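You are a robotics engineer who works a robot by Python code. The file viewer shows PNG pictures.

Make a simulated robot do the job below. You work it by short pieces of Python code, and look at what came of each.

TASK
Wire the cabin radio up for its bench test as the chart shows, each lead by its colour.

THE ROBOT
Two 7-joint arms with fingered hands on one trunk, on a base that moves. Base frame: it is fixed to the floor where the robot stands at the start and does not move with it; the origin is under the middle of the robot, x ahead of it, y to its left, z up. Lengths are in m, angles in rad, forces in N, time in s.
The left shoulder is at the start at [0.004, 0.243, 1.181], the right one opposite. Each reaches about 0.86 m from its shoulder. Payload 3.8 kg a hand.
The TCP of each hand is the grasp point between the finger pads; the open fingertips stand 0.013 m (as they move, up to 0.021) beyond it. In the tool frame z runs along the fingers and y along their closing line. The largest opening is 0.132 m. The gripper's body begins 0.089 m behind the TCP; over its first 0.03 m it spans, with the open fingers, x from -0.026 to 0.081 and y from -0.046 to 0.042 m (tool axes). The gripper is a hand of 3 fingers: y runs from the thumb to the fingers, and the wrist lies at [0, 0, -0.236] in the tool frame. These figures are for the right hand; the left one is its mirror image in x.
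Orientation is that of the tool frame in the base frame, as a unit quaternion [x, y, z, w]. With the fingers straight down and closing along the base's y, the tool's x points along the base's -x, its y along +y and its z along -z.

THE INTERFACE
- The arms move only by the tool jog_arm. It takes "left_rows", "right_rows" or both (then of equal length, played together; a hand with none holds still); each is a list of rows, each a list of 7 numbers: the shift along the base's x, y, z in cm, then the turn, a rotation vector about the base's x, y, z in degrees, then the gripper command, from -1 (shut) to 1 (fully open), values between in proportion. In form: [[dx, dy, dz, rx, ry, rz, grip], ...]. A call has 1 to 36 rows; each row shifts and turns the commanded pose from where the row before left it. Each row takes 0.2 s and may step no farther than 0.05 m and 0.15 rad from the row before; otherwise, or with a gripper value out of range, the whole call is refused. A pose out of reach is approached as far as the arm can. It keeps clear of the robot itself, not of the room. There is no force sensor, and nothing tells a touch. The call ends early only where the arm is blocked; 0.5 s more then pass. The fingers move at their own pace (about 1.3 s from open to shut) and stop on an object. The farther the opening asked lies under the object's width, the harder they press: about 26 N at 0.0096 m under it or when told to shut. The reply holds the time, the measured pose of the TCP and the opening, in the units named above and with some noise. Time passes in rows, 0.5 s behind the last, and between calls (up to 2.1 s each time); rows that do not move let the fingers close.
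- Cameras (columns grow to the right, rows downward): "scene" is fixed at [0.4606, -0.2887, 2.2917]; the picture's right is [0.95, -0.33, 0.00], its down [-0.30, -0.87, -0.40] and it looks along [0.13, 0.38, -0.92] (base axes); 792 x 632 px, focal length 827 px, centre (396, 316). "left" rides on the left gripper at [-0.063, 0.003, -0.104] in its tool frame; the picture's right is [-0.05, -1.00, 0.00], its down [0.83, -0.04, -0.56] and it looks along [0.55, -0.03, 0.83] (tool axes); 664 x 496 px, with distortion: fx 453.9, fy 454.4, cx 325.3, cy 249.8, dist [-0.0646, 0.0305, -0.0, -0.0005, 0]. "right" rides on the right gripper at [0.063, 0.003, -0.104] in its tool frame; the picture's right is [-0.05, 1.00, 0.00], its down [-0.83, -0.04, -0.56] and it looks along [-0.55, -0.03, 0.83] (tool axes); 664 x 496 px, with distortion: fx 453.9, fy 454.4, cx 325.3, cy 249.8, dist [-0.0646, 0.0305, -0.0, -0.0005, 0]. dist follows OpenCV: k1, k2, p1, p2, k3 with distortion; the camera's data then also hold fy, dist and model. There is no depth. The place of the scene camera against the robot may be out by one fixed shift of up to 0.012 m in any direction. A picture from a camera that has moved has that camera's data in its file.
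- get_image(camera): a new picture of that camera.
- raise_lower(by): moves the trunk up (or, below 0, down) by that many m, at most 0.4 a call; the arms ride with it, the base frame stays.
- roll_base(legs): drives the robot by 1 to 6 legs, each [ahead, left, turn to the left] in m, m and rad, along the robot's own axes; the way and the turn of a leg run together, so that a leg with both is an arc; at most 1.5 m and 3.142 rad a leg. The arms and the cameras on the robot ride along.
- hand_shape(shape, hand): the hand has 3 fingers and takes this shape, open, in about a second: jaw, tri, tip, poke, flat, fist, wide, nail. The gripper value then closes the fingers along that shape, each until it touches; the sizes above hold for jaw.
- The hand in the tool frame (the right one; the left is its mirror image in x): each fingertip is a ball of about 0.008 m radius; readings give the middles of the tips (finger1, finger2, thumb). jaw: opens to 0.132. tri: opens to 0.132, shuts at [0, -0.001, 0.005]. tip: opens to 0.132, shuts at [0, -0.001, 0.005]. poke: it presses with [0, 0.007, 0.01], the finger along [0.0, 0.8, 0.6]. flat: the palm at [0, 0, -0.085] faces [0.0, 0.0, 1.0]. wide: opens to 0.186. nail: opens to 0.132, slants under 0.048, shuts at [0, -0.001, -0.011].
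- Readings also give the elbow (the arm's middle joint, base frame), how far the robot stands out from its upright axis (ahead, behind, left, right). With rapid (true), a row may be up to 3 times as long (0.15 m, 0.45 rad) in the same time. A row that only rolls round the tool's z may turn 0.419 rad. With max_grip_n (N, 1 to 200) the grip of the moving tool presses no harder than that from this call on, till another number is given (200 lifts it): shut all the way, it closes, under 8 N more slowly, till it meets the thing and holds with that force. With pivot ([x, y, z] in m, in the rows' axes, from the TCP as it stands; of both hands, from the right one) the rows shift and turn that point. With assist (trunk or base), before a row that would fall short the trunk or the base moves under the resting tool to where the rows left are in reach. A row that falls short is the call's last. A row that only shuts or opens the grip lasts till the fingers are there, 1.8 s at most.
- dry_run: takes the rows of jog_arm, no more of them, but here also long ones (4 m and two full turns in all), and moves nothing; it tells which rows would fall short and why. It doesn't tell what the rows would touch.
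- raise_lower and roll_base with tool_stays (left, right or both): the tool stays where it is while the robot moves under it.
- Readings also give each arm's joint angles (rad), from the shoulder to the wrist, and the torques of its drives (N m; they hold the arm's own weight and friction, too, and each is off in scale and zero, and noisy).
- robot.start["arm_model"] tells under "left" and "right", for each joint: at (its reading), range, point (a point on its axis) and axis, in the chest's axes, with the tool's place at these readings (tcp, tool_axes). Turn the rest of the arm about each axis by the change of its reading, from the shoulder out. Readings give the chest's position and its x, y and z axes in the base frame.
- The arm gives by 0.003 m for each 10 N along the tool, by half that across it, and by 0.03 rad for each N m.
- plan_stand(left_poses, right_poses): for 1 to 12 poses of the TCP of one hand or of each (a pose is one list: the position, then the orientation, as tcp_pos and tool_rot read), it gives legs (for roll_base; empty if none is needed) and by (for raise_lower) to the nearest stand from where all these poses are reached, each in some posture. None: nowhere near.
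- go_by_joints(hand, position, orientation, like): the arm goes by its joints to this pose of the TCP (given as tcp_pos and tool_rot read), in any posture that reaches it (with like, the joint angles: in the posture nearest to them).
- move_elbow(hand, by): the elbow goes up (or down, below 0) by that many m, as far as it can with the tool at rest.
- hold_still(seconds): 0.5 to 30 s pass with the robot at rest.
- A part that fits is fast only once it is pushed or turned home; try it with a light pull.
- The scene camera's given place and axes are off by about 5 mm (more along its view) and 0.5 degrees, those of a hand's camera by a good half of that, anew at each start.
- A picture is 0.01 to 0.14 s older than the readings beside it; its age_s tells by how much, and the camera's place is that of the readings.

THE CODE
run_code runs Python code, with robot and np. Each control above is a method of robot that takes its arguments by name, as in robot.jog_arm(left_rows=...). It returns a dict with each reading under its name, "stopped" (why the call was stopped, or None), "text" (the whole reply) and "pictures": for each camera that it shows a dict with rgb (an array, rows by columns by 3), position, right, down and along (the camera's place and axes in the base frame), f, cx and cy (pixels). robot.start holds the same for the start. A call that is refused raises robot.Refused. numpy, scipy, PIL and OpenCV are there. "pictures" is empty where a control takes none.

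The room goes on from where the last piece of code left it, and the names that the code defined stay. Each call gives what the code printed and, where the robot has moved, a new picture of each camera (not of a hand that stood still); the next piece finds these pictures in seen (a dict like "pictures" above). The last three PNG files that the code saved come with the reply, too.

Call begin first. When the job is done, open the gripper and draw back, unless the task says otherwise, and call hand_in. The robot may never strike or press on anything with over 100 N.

Request:
begin()

```text
The code runs in /workdir/runs/start0.
t: 0.0
left_tcp_pos: [0.3405, 0.48, 1.1335]
left_tool_rot: [0.0, 1.0, 0.0, 0.0]
left_width: 0.1317
left_shape: jaw
left_fingertips: [[-0.0123, 0.0746, 0.0053], [0.012, 0.0739, 0.0049], [-0.0003, -0.0749, 0.0029]]
left_joint angles: [0.103, 2.11, 0.129, 1.703, -1.026, 1.592, -1.361]
left_joint torques: [5.43, 11.66, 5.22, -2.62, -0.03, 0.02, 0.01]
left_elbow: [0.0456, 0.5166, 1.3507]
right_tcp_pos: [0.3043, 0.0121, 1.1672]
right_tool_rot: [0.001, 1.0, 0.0, 0.0]
right_width: 0.1318
right_shape: jaw
right_fingertips: [[0.0122, 0.0736, 0.0057], [-0.0121, 0.0743, 0.0046], [-0.0002, -0.0745, 0.0035]]
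right_joint angles: [1.963, 0.644, -1.007, 1.843, 2.009, -1.801, 0.157]
right_joint torques: [12.45, 5.41, 6.82, -2.95, -0.11, 0.11, 0.17]
right_elbow: [0.3225, -0.2747, 1.3245]
trunk travel left (down, up): [-0.482, 0.0]
robot x, y, heading: [-0.0041, -0.0006, 0.001]
stands out: [0.429, 0.28, 0.589, 0.336]
chest position: [-0.0188, 0.0006, 1.1826]
chest axes: [[0.9927, 0.0, -0.121], [0.0, 1.0, 0.0], [0.121, 0.0, 0.9927]]
at 0 s; pictures: scene, right, left
```

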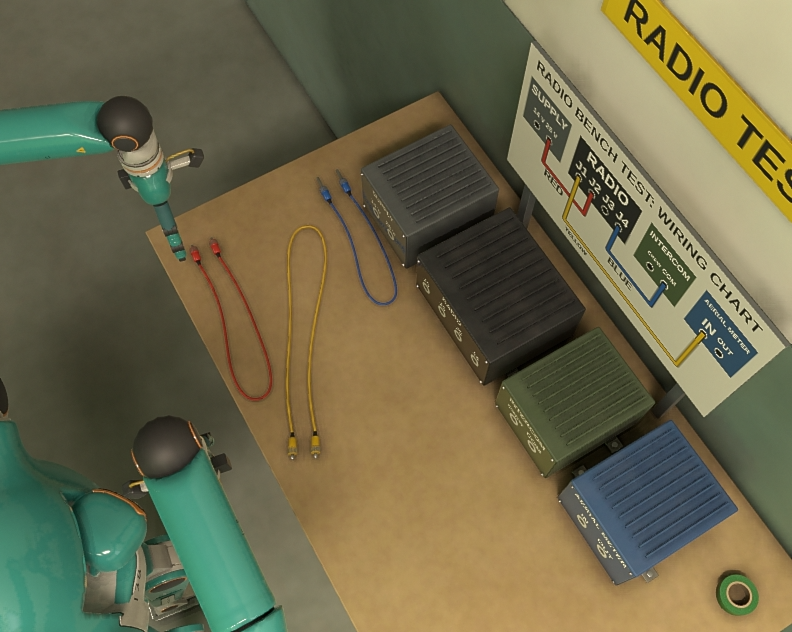

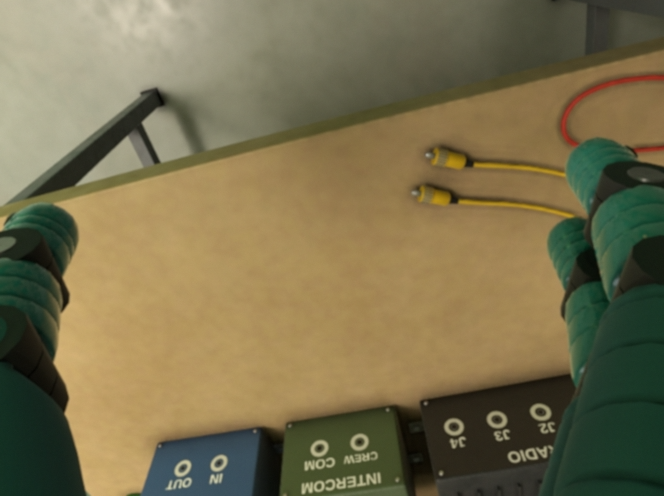

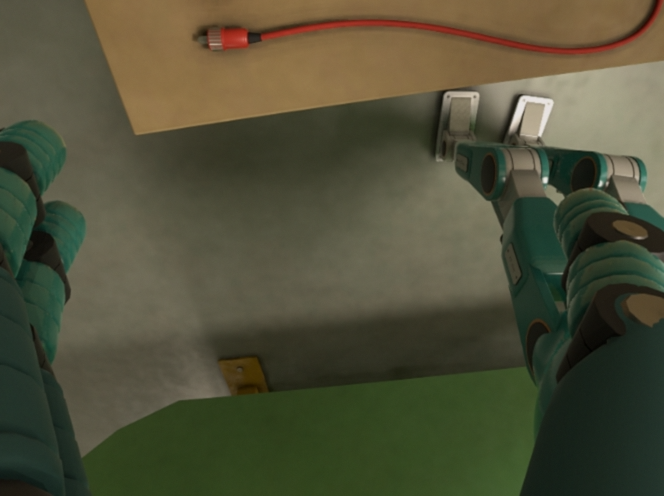

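```python
from PIL import Image
import cv2, json
s=robot.start
print(s.keys())
for k,p in s['pictures'].items():
    print(k,{a:(b if a!='rgb' else b.shape) for a,b in p.items()})
print(s['arm_model'])
im=Image.fromarray(s['pictures']['scene']['rgb'])
im.crop((490,30,792,430)).resize((1208,1600),Image.LANCZOS).save('a.png')
im.crop((340,110,760,600)).resize((1260,1470),Image.LANCZOS).save('b.png')
im.crop((150,150,420,480)).resize((1080,1320),Image.LANCZOS).save('c.png')
```

```text
dict_keys(['stopped', 'text', 't', 'left_tcp_pos', 'left_tool_rot', 'left_width', 'left_shape', 'left_fingertips', 'left_joint angles', 'left_joint torques', 'left_elbow', 'right_tcp_pos', 'right_tool_rot', 'right_width', 'right_shape', 'right_fingertips', 'right_joint angles', 'right_joint torques', 'right_elbow', 'trunk travel left (down, up)', 'robot x, y, heading', 'stands out', 'chest position', 'chest axes', 'pictures', 'arm_model'])
scene {'position': array([ 0.4606, -0.2887,  2.2917]), 'right': array([ 0.9451, -0.3267,  0.    ]), 'down': array([-0.2995, -0.8664, -0.3996]), 'along': array([ 0.1306,  0.3777, -0.9167]), 'f': 826.9, 'cx': 396.0, 'cy': 316.0, 'age_s': 0.031, 'rgb': (632, 792, 3)}
right {'position': array([0.2438, 0.0144, 1.2718]), 'right': array([0.053 , 0.9986, 0.0011]), 'down': array([ 0.8307, -0.0447,  0.5549]), 'along': array([ 0.5542, -0.0286, -0.8319]), 'f': 453.9, 'cx': 325.3, 'cy': 249.8, 'fy': 454.4, 'dist': array([-0.0646,  0.0305, -0.    , -0.0005,  0.    ]), 'model': 'radial', 'age_s': 0.038, 'rgb': (496, 664, 3)}
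left {'position': array([0.4055, 0.482 , 1.2379]), 'right': array([ 5.140e-02, -9.986e-01,  3.000e-04]), 'down': array([-0.8307, -0.0425,  0.5551]), 'along': array([-0.5544, -0.0287, -0.8318]), 'f': 453.9, 'cx': 325.3, 'cy': 249.8, 'fy': 454.4, 'dist': array([-0.0646,  0.0305, -0.    , -0.0005,  0.    ]), 'model': 'radial', 'age_s': 0.044, 'rgb': (496, 664, 3)}
{'left': {'at': [0.1035, 2.1094, 0.12898, 1.70274, -1.02608, 1.59122, -1.36101], 'range': [[-1.15192, 2.96706], [-0.40143, 2.56563], [-2.56563, 2.56563], [0.03491, 2.51327], [-2.86234, 2.86234], [-2.00713, 2.00713], [-3.00197, 3.00197]], 'point': [[0.02, 0.1739, 0.0], [0.0221, 0.2429, 0.0001], [0.0197, 0.3259, 0.0496], [0.043, 0.5169, 0.1712], [0.1383, 0.5219, 0.2002], [0.3343, 0.4798, 0.2283], [0.3409, 0.4798, 0.1737]], 'axis': [[0.0, -0.9553, -0.2955], [0.9947, -0.0305, 0.0986], [0.0244, -0.8588, -0.5117], [0.2275, 0.5032, -0.8337], [-0.9682, 0.2082, -0.1385], [0.2067, 0.9781, 0.0252], [-0.121, 0.0, 0.9926]], 'slides': [False, False, False, False, False, False, False], 'tcp': [0.3629, 0.4798, -0.0063], 'tool_axes': [[-0.9926, 0.0, -0.121], [0.0, 1.0, 0.0], [0.121, 0.0, -0.9926]]}, 'right': {'at': [1.96419, 0.64368, -1.00671, 1.84342, 2.00852, -1.80066, 0.15725], 'range': [[-1.15192, 2.96706], [-0.40143, 2.56563], [-2.56563, 2.56563], [0.03491, 2.51327], [-2.86234, 2.86234], [-2.00713, 2.00713], [-3.00197, 3.00197]], 'point': [[0.02, -0.1739, 0.0], [0.0388, -0.2346, 0.027], [0.1229, -0.2554, 0.0699], [0.3209, -0.2762, 0.1803], [0.3292, -0.1833, 0.2155], [0.2931, 0.0113, 0.2578], [0.2998, 0.0113, 0.2032]], 'axis': [[0.0, -0.9553, 0.2955], [0.3833, -0.2729, -0.8824], [0.8696, -0.2153, 0.4443], [-0.4903, -0.2706, 0.8285], [-0.1782, 0.9616, 0.2087], [0.9805, 0.1558, 0.1196], [0.1209, 0.0008, -0.9927]], 'slides': [False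, False, False, False, False, False, False], 'tcp': [0.3217, 0.0115, 0.0232], 'tool_axes': [[-0.9927, 0.0009, -0.1209], [0.0008, 1.0, 0.0009], [0.1209, 0.0008, -0.9927]]}}
at 0 s; pictures: a.png, b.png, c.png
```

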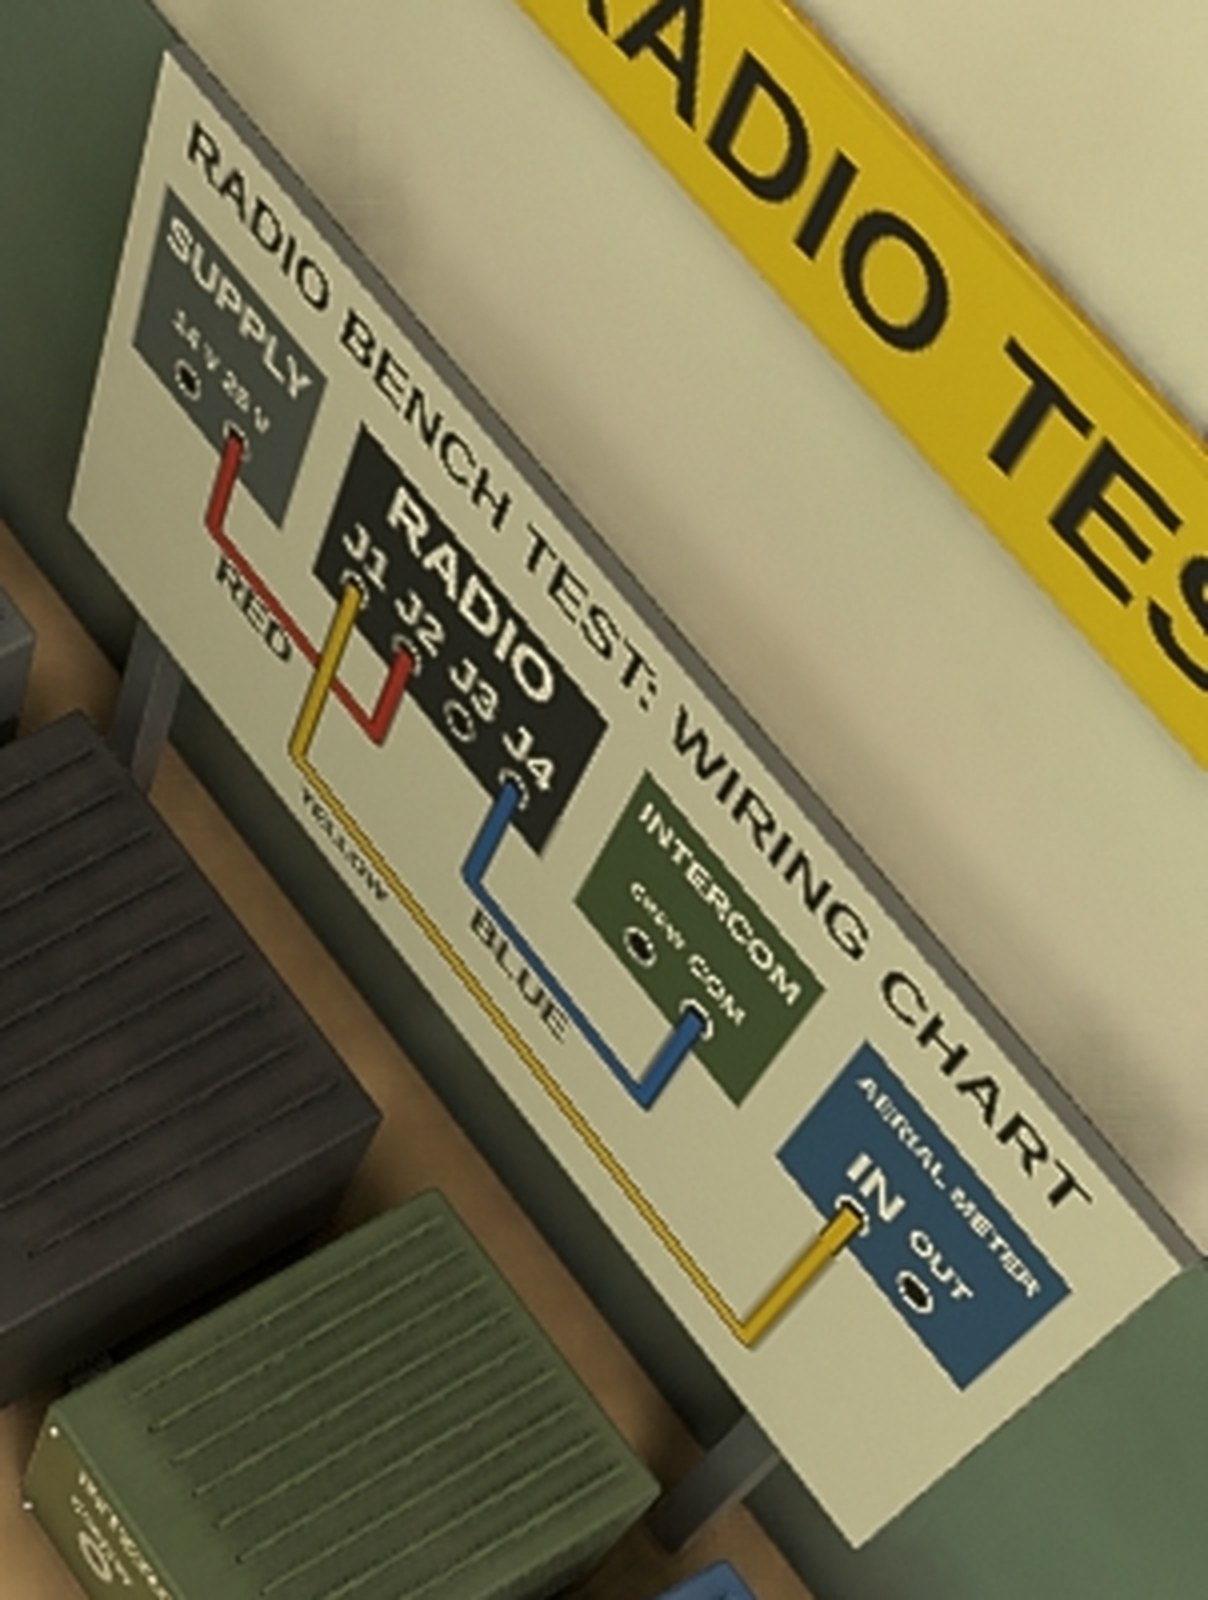

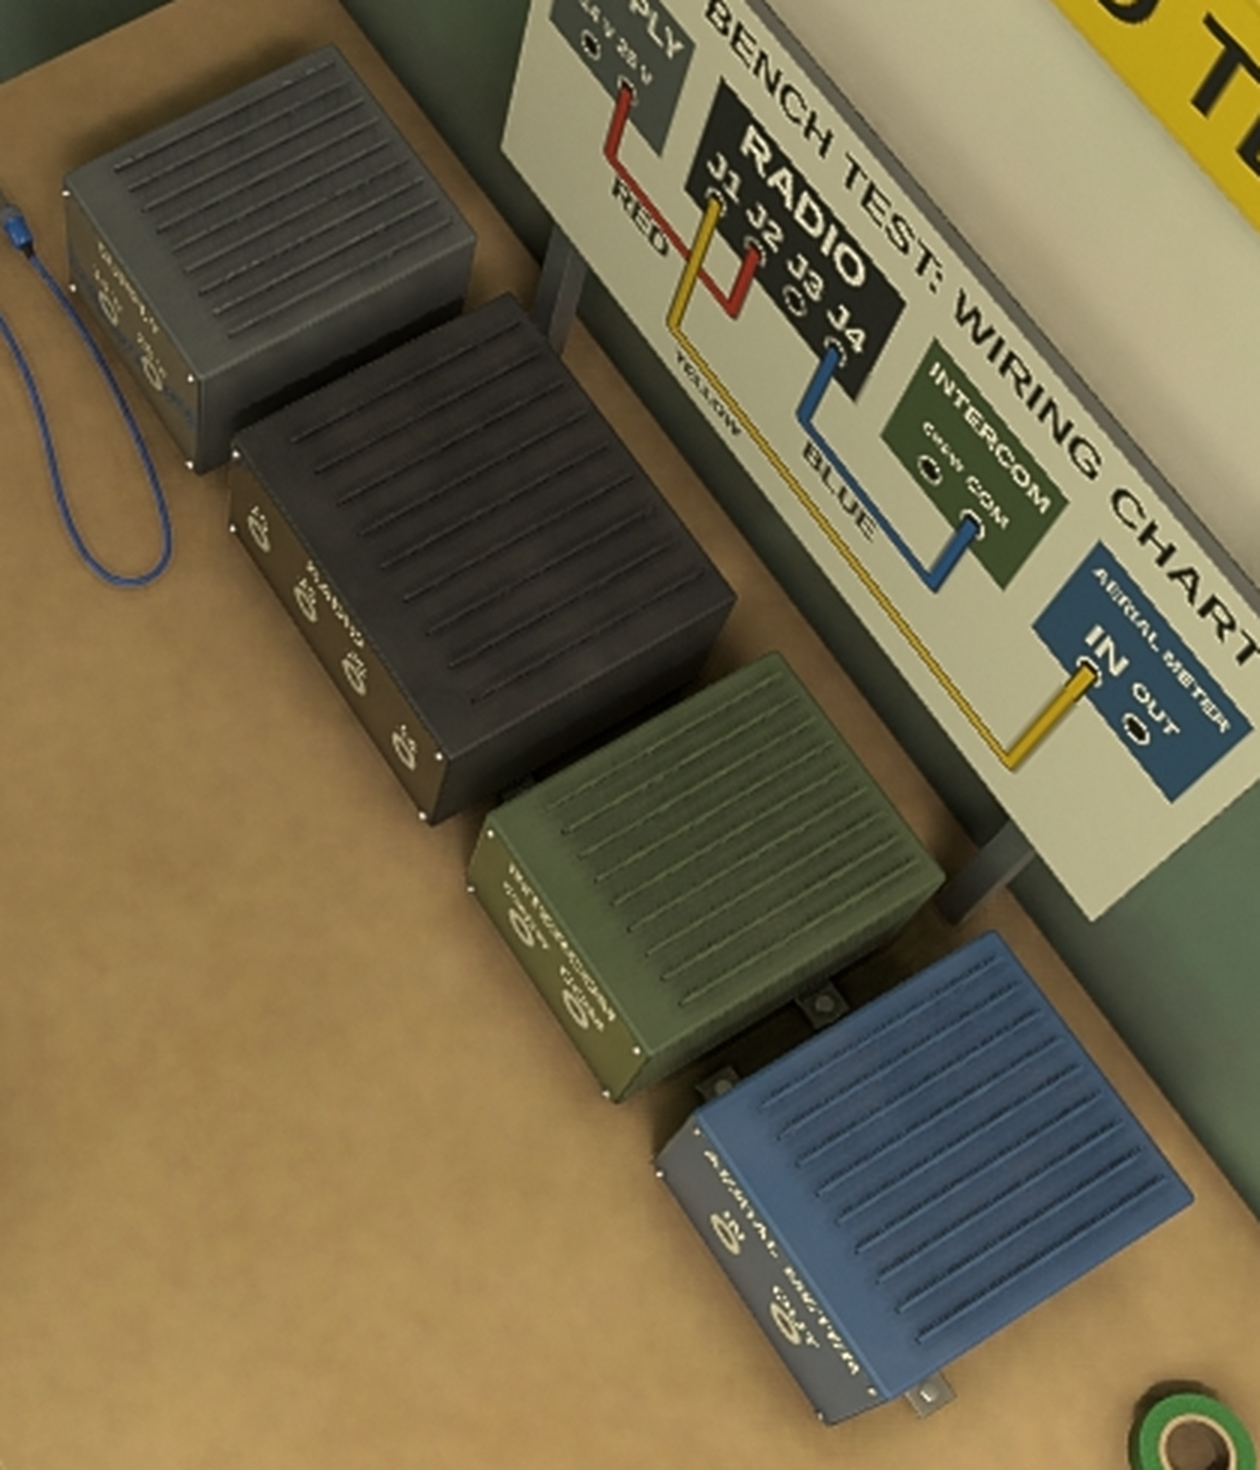

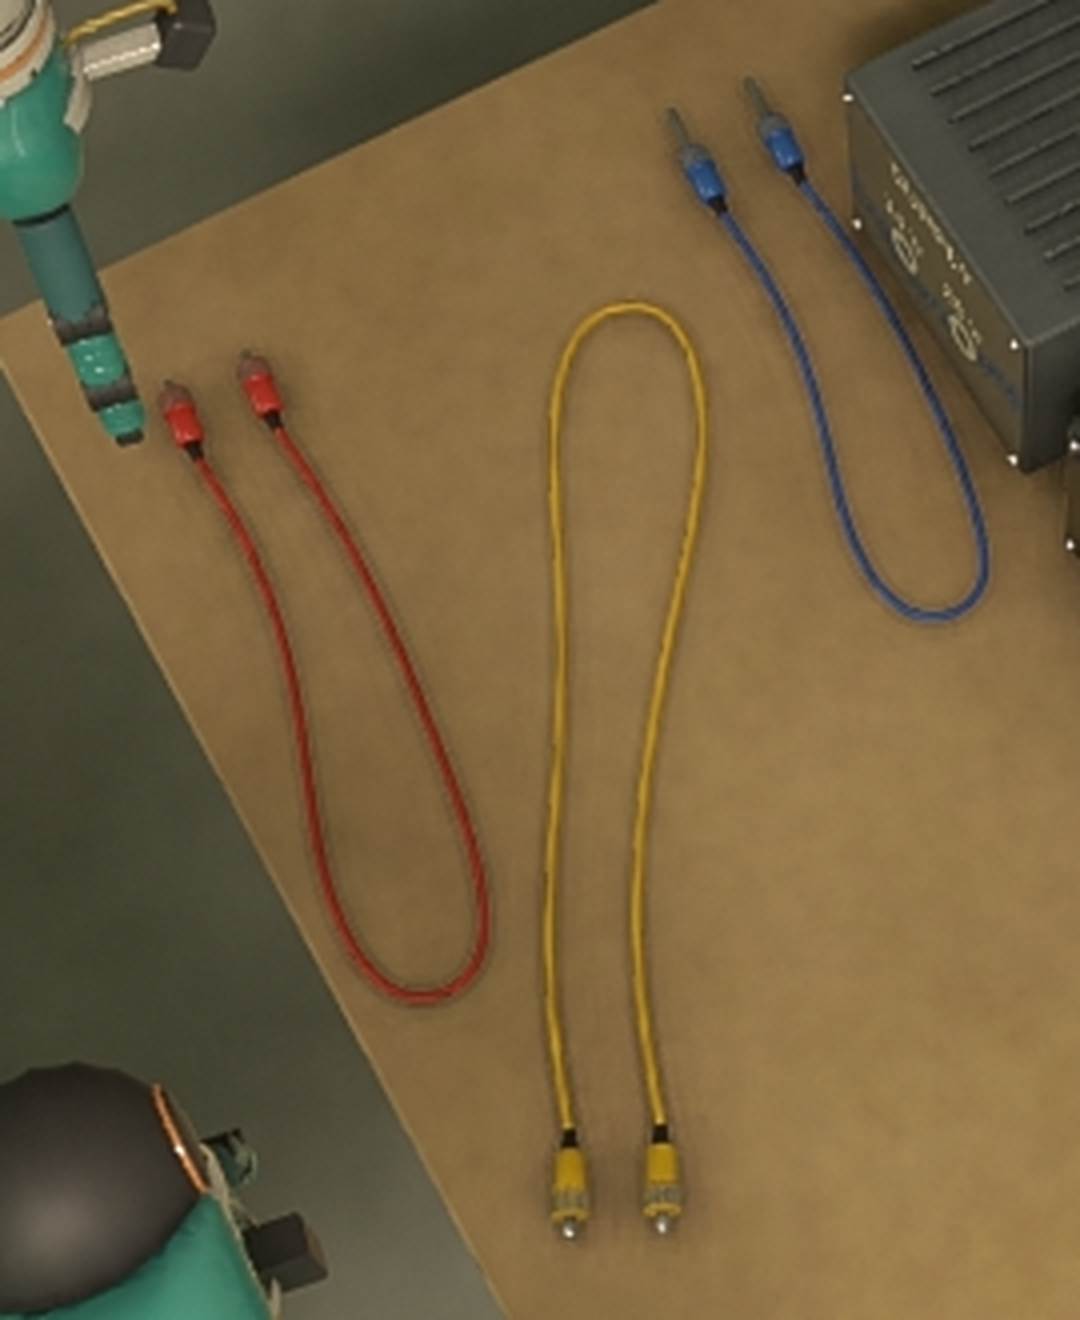

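```python
from scipy.spatial.transform import Rotation as Rot
np.set_printoptions(precision=4,suppress=True,linewidth=150)
def Kof(p):
    return np.array([[p['f'],0,p['cx']],[0,p.get('fy',p['f']),p['cy']],[0,0,1.]]), np.array(p.get('dist',np.zeros(5)),float)
def Rof(p):
    R=np.array([p['right'],p['down'],p['along']],float).T
    u,_,vt=np.linalg.svd(R); return u@vt
def ray(p,u,v):
    K,d=Kof(p)
    x=cv2.undistortPoints(np.array([[[u,v]]],float),K,d)[0,0]
    r=Rof(p)@np.array([x[0],x[1],1]); return np.array(p['position'],float), r/np.linalg.norm(r)
def proj(p,X):
    K,d=Kof(p); X=np.atleast_2d(X)
    Xc=(X-p['position'])@Rof(p)
    return cv2.projectPoints(Xc.astype(float),np.zeros(3),np.zeros(3),K,d)[0][:,0].squeeze()
def onz(p,u,v,z):
    o,r=ray(p,u,v); return o+r*(z-o[2])/r[2]
def tri(*obs):
    A=np.zeros((3,3));b=np.zeros(3);rs=[]
    for p,u,v in obs:
        o,r=ray(p,u,v);M=np.eye(3)-np.outer(r,r);A+=M;b+=M@o;rs.append((o,M))
    X=np.linalg.solve(A,b)
    return X,np.array([np.linalg.norm(M@(X-o)) for o,M in rs])
def crop(p,box,sc,name,grid=0):
    im=Image.fromarray(p['rgb']).crop(box); im=im.resize((int(im.width*sc),int(im.height*sc)),Image.BICUBIC); im.save(name)
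P=s['pictures'];S0=P['scene'];R0=P['right'];L0=P['left']
print('yel1',tri((S0,292.3,457.5),(R0,429,155)))
print('yel2',tri((S0,315.5,456),(R0,415,194)))
print('J4',tri((S0,474.7,360),(R0,454,427)))
print('J3',tri((S0,458,335.5),(R0,497,420)))
print('J2',tri((S0,442,312),(R0,541,412)))
print('crew',tri((S0,514,420),(R0,360,442)))
print('com',tri((S0,531.5,447),(R0,319.5,448)))
print('in',tri((S0,582,522.5),(R0,219,463)))
print('out',tri((S0,602,551),(R0,183,468)))
print('red1',tri((S0,193,247),(L0,196,40)))
print('corner',tri((S0,146,234),(L0,136,134)))
crop(R0,(380,120,560,230),6,'a.png')
crop(L0,(170,0,330,80),7,'b.png')
crop(R0,(130,370,600,496),3,'c.png')
```

```text
yel1 (array([0.4046, 0.0996, 0.8821]), array([0.0013, 0.0013]))
yel2 (array([0.4434, 0.0888, 0.8826]), array([0.0013, 0.0013]))
J4 (array([0.7599, 0.1519, 0.9197]), array([0.001, 0.001]))
J3 (array([0.7483, 0.2051, 0.9205]), array([0.0011, 0.0011]))
J2 (array([0.7372, 0.2585, 0.9198]), array([0.0016, 0.0016]))
crew (array([0.7845, 0.0293, 0.9191]), array([0.0027, 0.0027]))
com (array([ 0.7945, -0.0245,  0.9195]), array([0.0025, 0.0025]))
in (array([ 0.8245, -0.167 ,  0.9188]), array([0.0034, 0.0034]))
out (array([ 0.8361, -0.2198,  0.9187]), array([0.0024, 0.0024]))
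red1 (array([0.3365, 0.5869, 0.8314]), array([0.0024, 0.0024]))
corner (array([0.2498, 0.6561, 0.818 ]), array([0.0001, 0.0001]))
at 0 s; pictures: a.png, b.png, c.png
```

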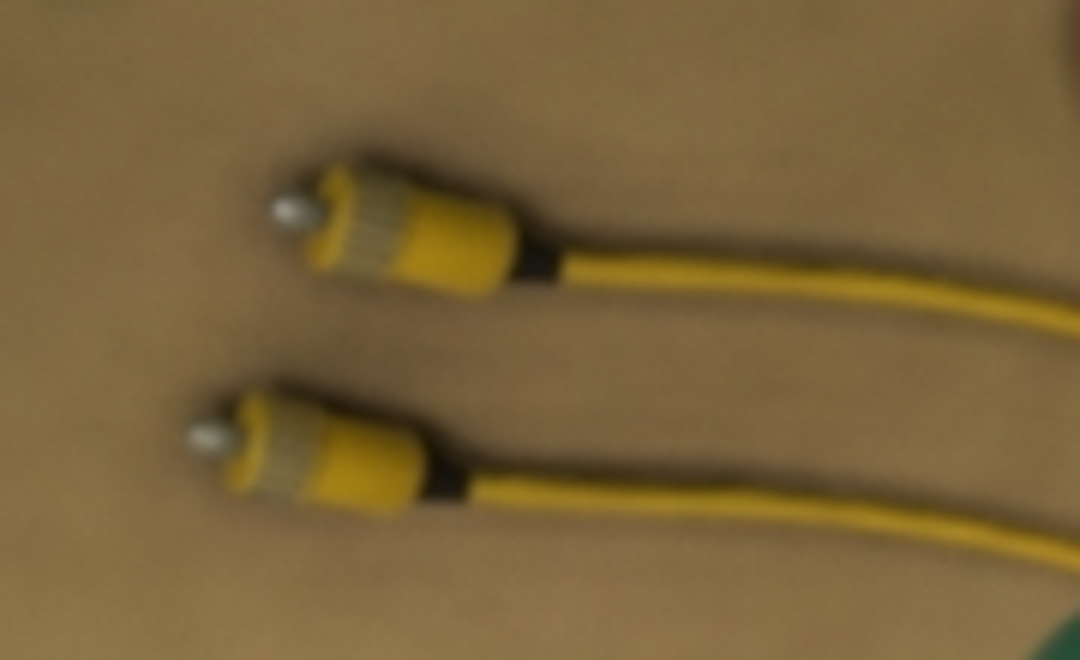

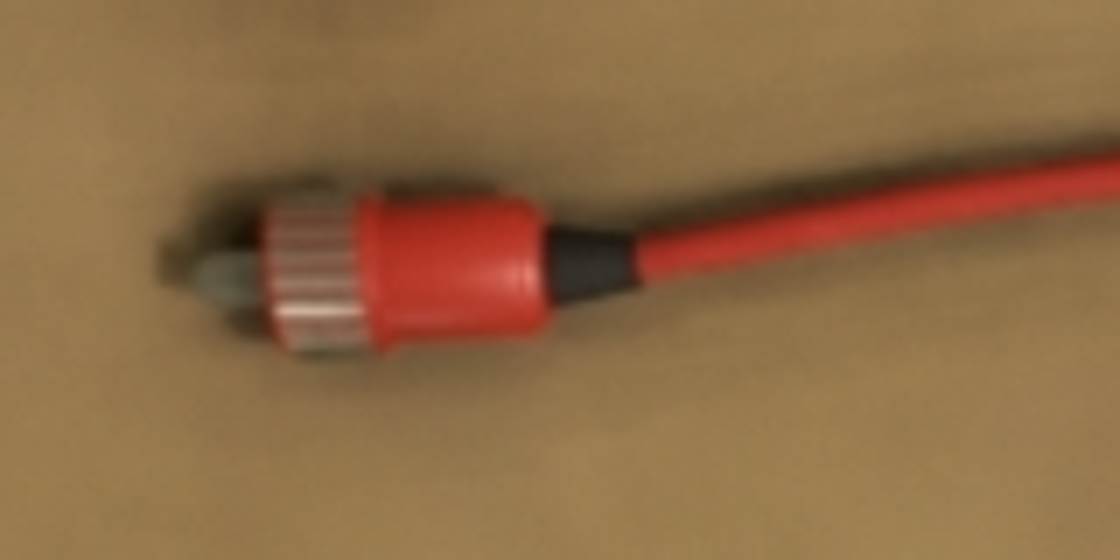

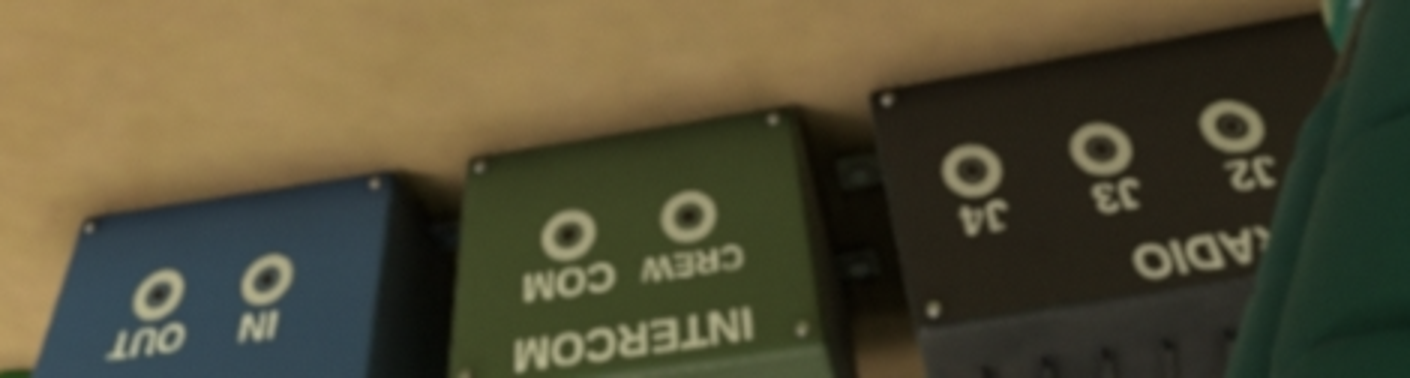

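```python
last=dict(s)
grip={'left':1.0,'right':1.0}
def upd(r):
    global last
    last=r
    if r.get('stopped'): print('STOPPED:',r['stopped'])
    return r
def pose(h,r=None):
    r=r or last
    return np.array(r[h+'_tcp_pos']),Rot.from_quat(r[h+'_tool_rot'])
def mkrows(p0,R0_,p1,R1,g,step=0.03,astep=0.12,nmin=1):
    d=np.array(p1)-p0; rv=(R1*R0_.inv()).as_rotvec()
    n=max(nmin,int(np.ceil(max(np.linalg.norm(d)/step,np.linalg.norm(rv)/astep))))
    return [list(d/n*100)+list(np.degrees(rv/n))+[g] for i in range(n)]
def jog(h,rows,**k):
    r=None
    for i in range(0,len(rows),36):
        r=upd(robot.jog_arm(**{h+'_rows':[[float(a) for a in x] for x in rows[i:i+36]]},**k))
        if r.get('stopped'): break
    grip[h]=rows[-1][6]
    return r
def move(h,p=None,R=None,g=None,step=0.03,astep=0.12,nmin=1,hold=0,quiet=False,**k):
    p0,R0_=pose(h)
    p=p0 if p is None else np.array(p,float); R=R0_ if R is None else R
    g=grip[h] if g is None else g
    rows=mkrows(p0,R0_,p,R,g,step,astep,nmin)+[[0]*6+[g]]*hold
    r=jog(h,rows,**k)
    p1,R1=pose(h)
    if not quiet: print(h,'at',p1,'err mm',(p1-p)*1000,'rot err',np.degrees((R1*R.inv()).as_rotvec()).round(2),'w',r[h+'_width'],'t',r['t'])
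    return r
def dry(h,p,R):
    p0,R0_=pose(h)
    rows=mkrows(p0,R0_,p,R,grip[h],0.05,0.15)[:36]
    r=robot.dry_run(**{h+'_rows':[[float(a) for a in x] for x in rows]})
    return r['text']
DOWN=Rot.from_quat([0,1,0,0])
def ori(h,yaw,tilt):
    # yaw: direction (deg) in which the camera looks/plug points; tilt: fingers lean forward
    R=Rot.from_euler('z',yaw,degrees=True)*Rot.from_euler('y',-tilt,degrees=True)*DOWN
    if h=='left': R=R*Rot.from_euler('z',180,degrees=True)
    return R
def img(c):
    r=upd(robot.get_image(camera=c)); p=r['pictures'][c]
    if c!='scene': p['tcp']=pose(c,r)
    return p
print(ori('right',12,20).as_matrix())
print(dry('right',[0.5,0.05,1.05],ori('right',12,20)))
print(dry('right',[0.73,0.15,0.92],ori('right',12,20)))
print(dry('right',[0.79,-0.17,0.92],ori('right',12,20)))
print(dry('left',[0.4,0.48,1.1],ori('left',12,20)))
```

```text
[[-0.9192 -0.2079  0.3345]
 [-0.1954  0.9781  0.0711]
 [-0.342  -0.     -0.9397]]
every row is in reach
right fingertips at the last pose, as now bent (base frame): [[0.475, 0.12, 1.042], [0.497, 0.125, 1.05], [0.517, -0.024, 1.047]]
right hand would fall short: row 8, 9, 10, 11 (row 8: the arm is stretched; short by 0.008 m and 0.0 rad; no clear posture reaches the last pose from here; it does with the base 0.071 m ahead and 0.071 to the left and the trunk moved by -0.15; with assist the robot looks for a place from which the rows are in reach)
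right fingertips at the last pose, as now bent (base frame): [[0.705, 0.219, 0.911], [0.727, 0.224, 0.919], [0.747, 0.076, 0.916]]
right hand would fall short: row 11, 12 (row 11: the arm is stretched; short by 0.048 m and 0.035 rad; the last pose is in reach with the trunk moved by -0.15 m; with assist the robot looks for a place from which the rows are in reach)
right fingertips at the last pose, as now bent (base frame): [[0.765, -0.101, 0.912], [0.787, -0.096, 0.92], [0.807, -0.244, 0.917]]
left hand would fall short: row 14, 15, 16, 17, 18, 19, 20 (row 14: joint 7 at its end (1 is at the shoulder); short by 0.004 m and 0.14 rad; another posture of the arm reaches the last pose; with assist the robot looks for a place from which the rows are in reach)
left fingertips at the last pose, as now bent (base frame): [[0.407, 0.405, 1.091], [0.429, 0.41, 1.099], [0.387, 0.553, 1.095]]
at 0 s; pictures: scene
```

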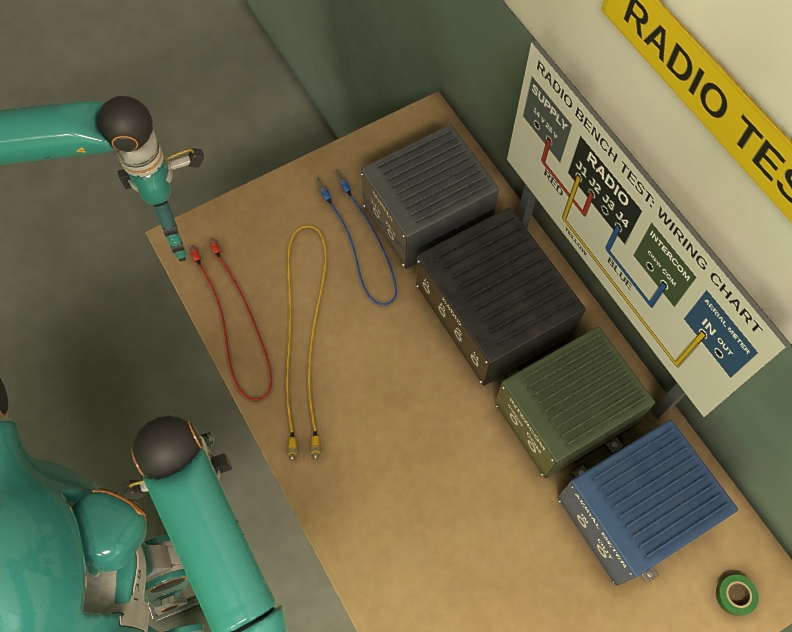

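```python
V={}
move('right',[0.40,0.10,1.06],ori('right',12,0),hold=2); V['a']=img('right')
Image.fromarray(V['a']['rgb']).save('a.png')
move('right',[0.45,0.08,0.99],ori('right',12,-10),hold=2); V['b']=img('right')
Image.fromarray(V['b']['rgb']).save('b.png')
move('right',[0.55,0.08,1.02],ori('right',12,25),hold=2); V['c']=img('right')
```

```text
right at [0.4012 0.1005 1.0615] err mm [1.2 0.5 1.5] rot err [-0.22 -0.14 -0.07] w 0.1318 t 1.9
Traceback (most recent call last):
  File "code4", line 3, in <module>
    move('right',[0.40,0.10,1.06],ori('right',12,0),hold=2); V['a']=img('right')
                                                                    ~~~^^^^^^^^^
  File "code3", line 47, in img
    if c!='scene': p['tcp']=pose(c,r)
                            ~~~~^^^^^
  File "code3", line 13, in pose
    return np.array(r[h+'_tcp_pos']),Rot.from_quat(r[h+'_tool_rot'])
                    ~^^^^^^^^^^^^^^
KeyError: 'right_tcp_pos'
at 2 s; pictures: scene, right
```

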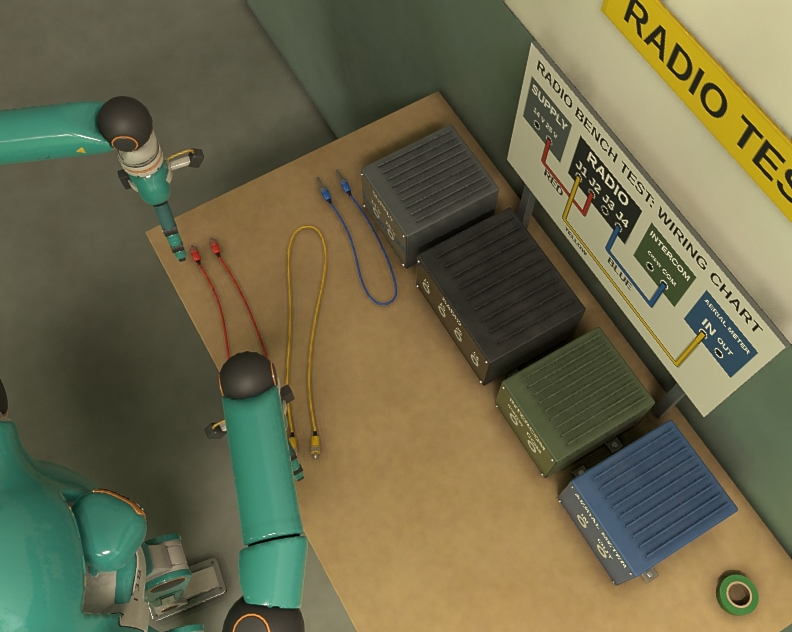

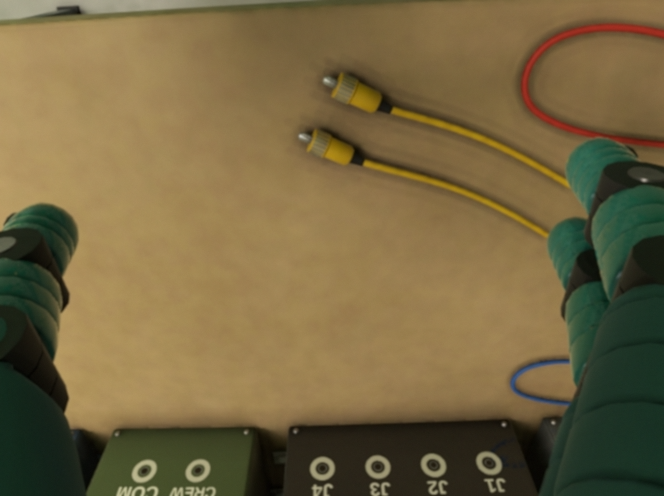

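```python
print(last.keys(), last['text'])
def upd(r):
    global last
    last={**last,**r}
    if r.get('stopped'): print('STOPPED:',r['stopped'])
    return r
def img(c):
    r=robot.get_image(camera=c); p=dict(r['pictures'][c])
    if c!='scene': p['tcp']=pose(c)
    return p
def still(t=0.5): return upd(robot.hold_still(seconds=t))
still()
def save(p,name,sc=1,rot=True,box=None):
    im=Image.fromarray(p['rgb'])
    if box: im=im.crop(box)
    if sc!=1: im=im.resize((int(im.width*sc),int(im.height*sc)),Image.BICUBIC)
    im.save(name)
V['a']=img('right')
move('right',[0.45,0.08,0.99],ori('right',12,-10),hold=2); V['b']=img('right')
save(V['b'],'b.png')
move('right',[0.55,0.08,1.02],ori('right',12,25),hold=2); V['c']=img('right')
```

```text
dict_keys(['stopped', 'text', 'taken', 'pictures']) taken
right at [0.4499 0.0794 0.9872] err mm [-0.1 -0.6 -2.8] rot err [0.25 0.19 0.31] w 0.1318 t 3.7
right at [0.5489 0.0801 1.0224] err mm [-1.1  0.1  2.4] rot err [-0.19  0.12 -0.04] w 0.1318 t 5.5
at 6 s; pictures: scene, right, b.png
```

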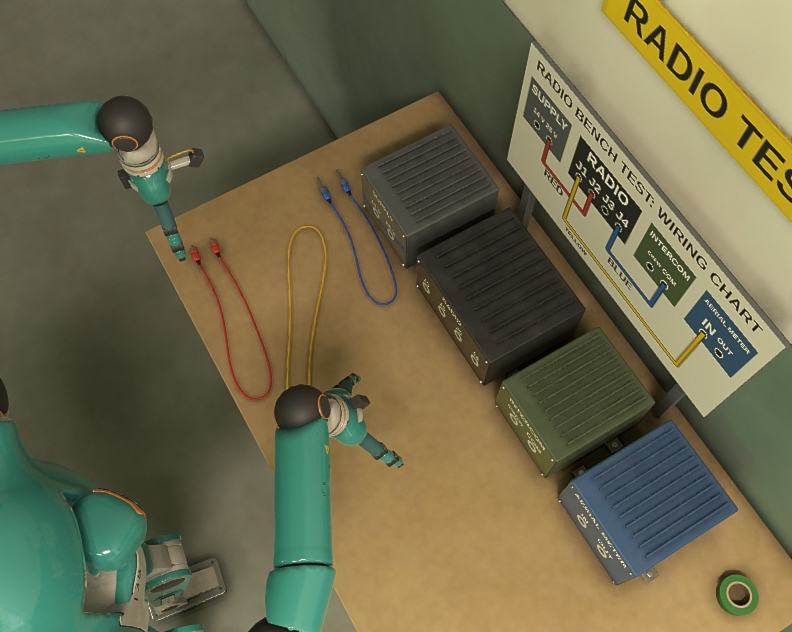

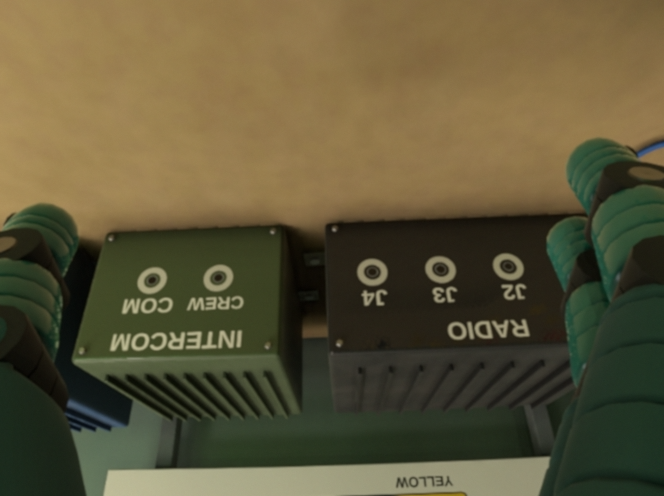

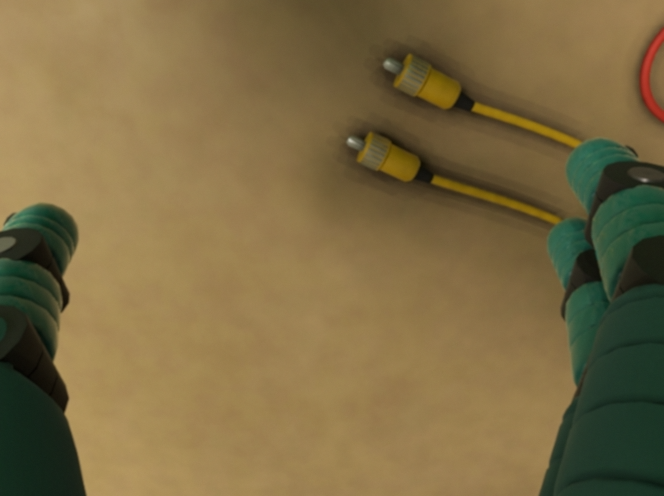

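```python
print('ytip1',tri((R0,426,155),(V['a'],323,79),(V['b'],383,63)))
print('ytip2',tri((R0,412,193),(V['a'],299,136),(V['b'],347,141)))
print('yrear1',tri((R0,473,164.5),(V['a'],392,111),(V['b'],473,106)))
print('yrear2',tri((R0,458.5,201.5),(V['a'],363,161),(V['b'],432,179)))
for n,a,b,c in [('J4',(454,427),(323,467),(372.5,272)),('J3',(497,420),(378,466),(440.5,269)),('J2',(541,412),(433,465),(508.5,266)),('crew',(360,442),(198.5,469),(218,278)),('com',(319.5,448),(145,470),(151.5,280))]:
    print(n,tri((R0,*a),(V['a'],*b),(V['c'],*c)))
print('radio bottom screw',tri((R0,426,403),(V['a'],295,431),(V['c'],334,228)))
print('radio top screw',tri((R0,441,473),(V['c'],339,343)))
save(V['b'],'a.png',7,box=(330,35,500,200))
save(V['c'],'b.png',5,box=(320,210,560,360))
```

```text
ytip1 (array([0.4079, 0.0992, 0.873 ]), array([0.0011, 0.0014, 0.0011]))
ytip2 (array([0.4469, 0.0888, 0.8725]), array([0.0007, 0.0013, 0.0006]))
yrear1 (array([0.4201, 0.1461, 0.8721]), array([0.0005, 0.0006, 0.0002]))
yrear2 (array([0.4579, 0.135 , 0.8734]), array([0.001 , 0.0019, 0.001 ]))
J4 (array([0.7764, 0.1572, 0.9071]), array([0.0014, 0.0013, 0.0006]))
J3 (array([0.7612, 0.2113, 0.9096]), array([0.0017, 0.0011, 0.0012]))
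J2 (array([0.7441, 0.2636, 0.9133]), array([0.0015, 0.0009, 0.0015]))
crew (array([0.7905, 0.0309, 0.914 ]), array([0.0022, 0.0013, 0.0013]))
com (array([ 0.7999, -0.0234,  0.915 ]), array([0.0019, 0.001 , 0.0016]))
radio bottom screw (array([0.7727, 0.1256, 0.8694]), array([0.0021, 0.0007, 0.0019]))
radio top screw (array([0.7825, 0.1282, 0.9682]), array([0.0003, 0.0003]))
at 6 s; pictures: a.png, b.png
```

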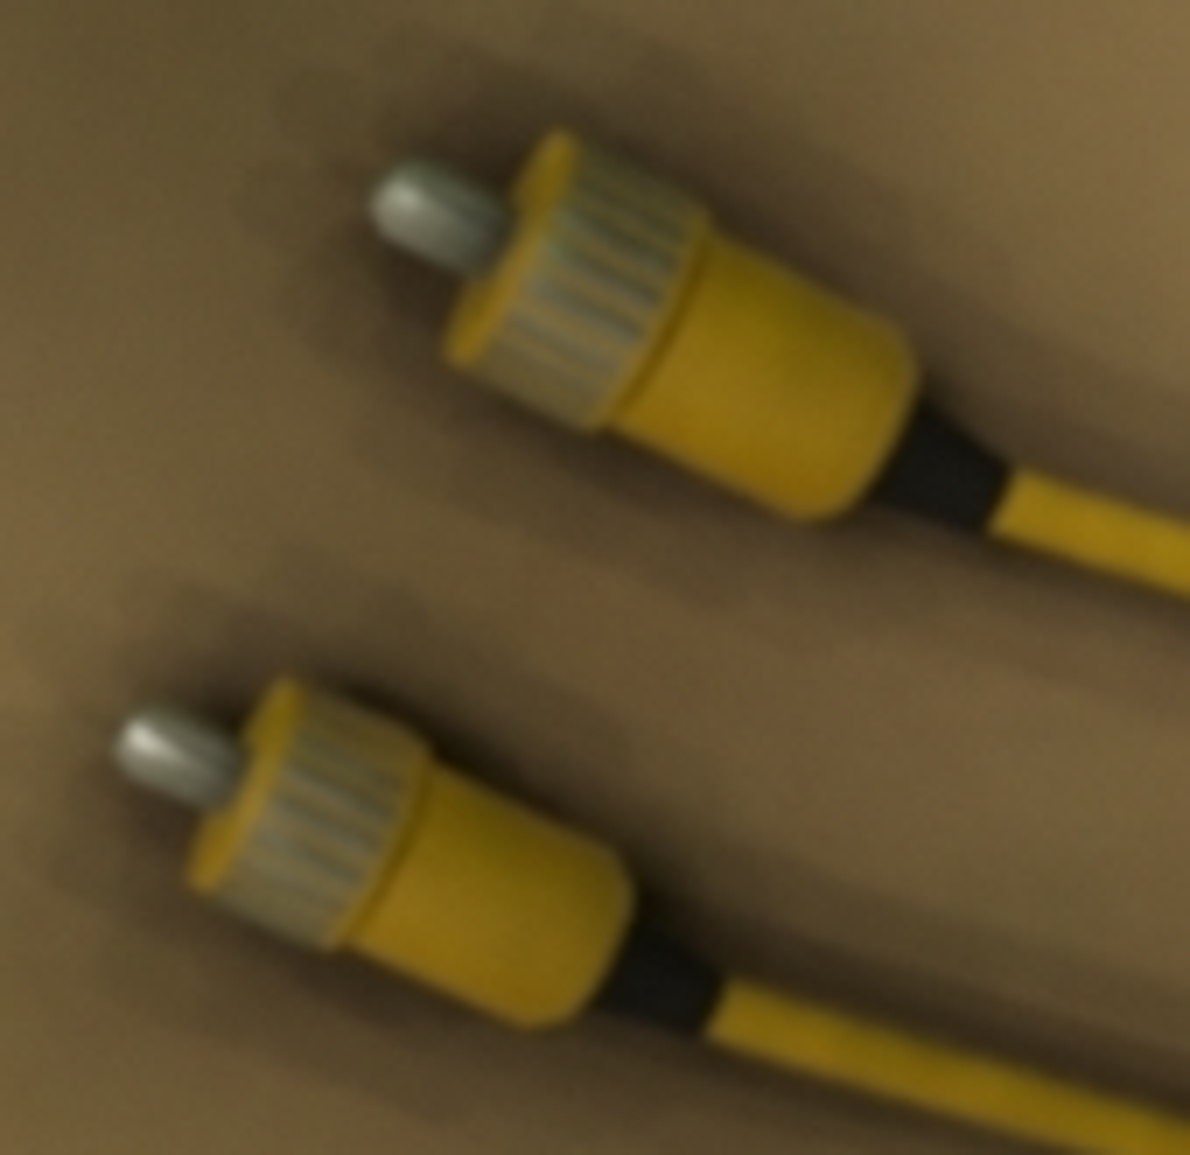

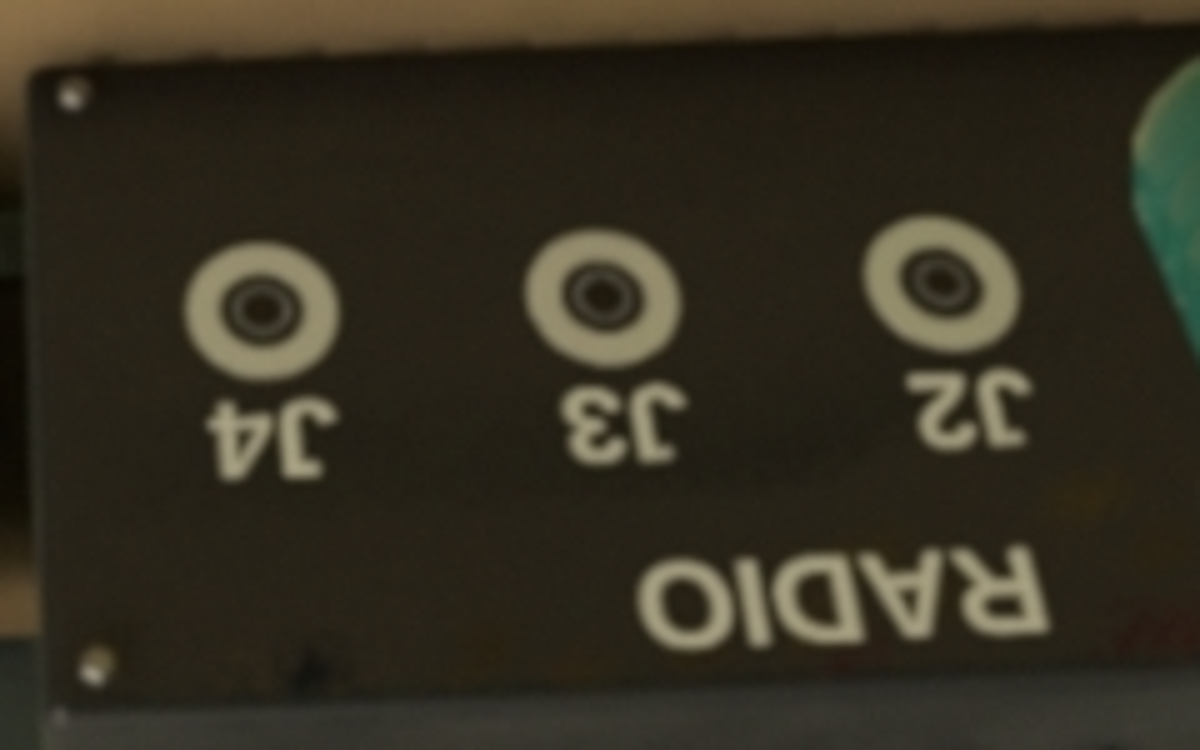

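```python
ims=[]
for sh in ['jaw','tip','tri','nail']:
    upd(robot.hand_shape(shape=sh,hand='right'))
    for g in [-0.45,-0.73]:
        r=jog('right',[[0]*6+[g]])
        print(sh,g,r['right_width'],r['right_fingertips'])
    ims.append(img('right')['rgb'])
Image.fromarray(np.vstack([np.hstack(ims[:2]),np.hstack(ims[2:])])).save('a.png')
```

```text
jaw -0.45 0.0368 [[0.0123, 0.0255, 0.0044], [-0.0119, 0.0249, 0.0053], [-0.0001, -0.0269, 0.0043]]
jaw -0.73 0.0168 [[0.0124, 0.016, 0.0047], [-0.0116, 0.0164, 0.0061], [0.0002, -0.016, 0.0043]]
tip -0.45 0.0347 [[0.0124, 0.0222, 0.004], [-0.0116, 0.0225, 0.0036], [0.0002, -0.0241, 0.0031]]
tip -0.73 0.0178 [[0.012, 0.0168, 0.0052], [-0.012, 0.0168, 0.0044], [-0.0001, -0.0181, 0.0039]]
tri -0.45 0.034 [[0.0118, 0.0229, 0.0039], [-0.0129, 0.0229, 0.0038], [-0.0003, -0.0228, 0.0024]]
tri -0.73 0.0181 [[0.0113, 0.0163, 0.0043], [-0.0127, 0.0149, 0.0047], [0.0006, -0.0152, 0.0025]]
nail -0.45 0.0361 [[0.0122, 0.0264, -0.0103], [-0.0119, 0.0267, -0.0114], [0.0001, -0.0276, -0.0117]]
nail -0.73 0.0184 [[0.0123, 0.0172, -0.0113], [-0.0121, 0.0175, -0.0107], [-0.0002, -0.018, -0.0119]]
at 24 s; pictures: scene, right, a.png
```

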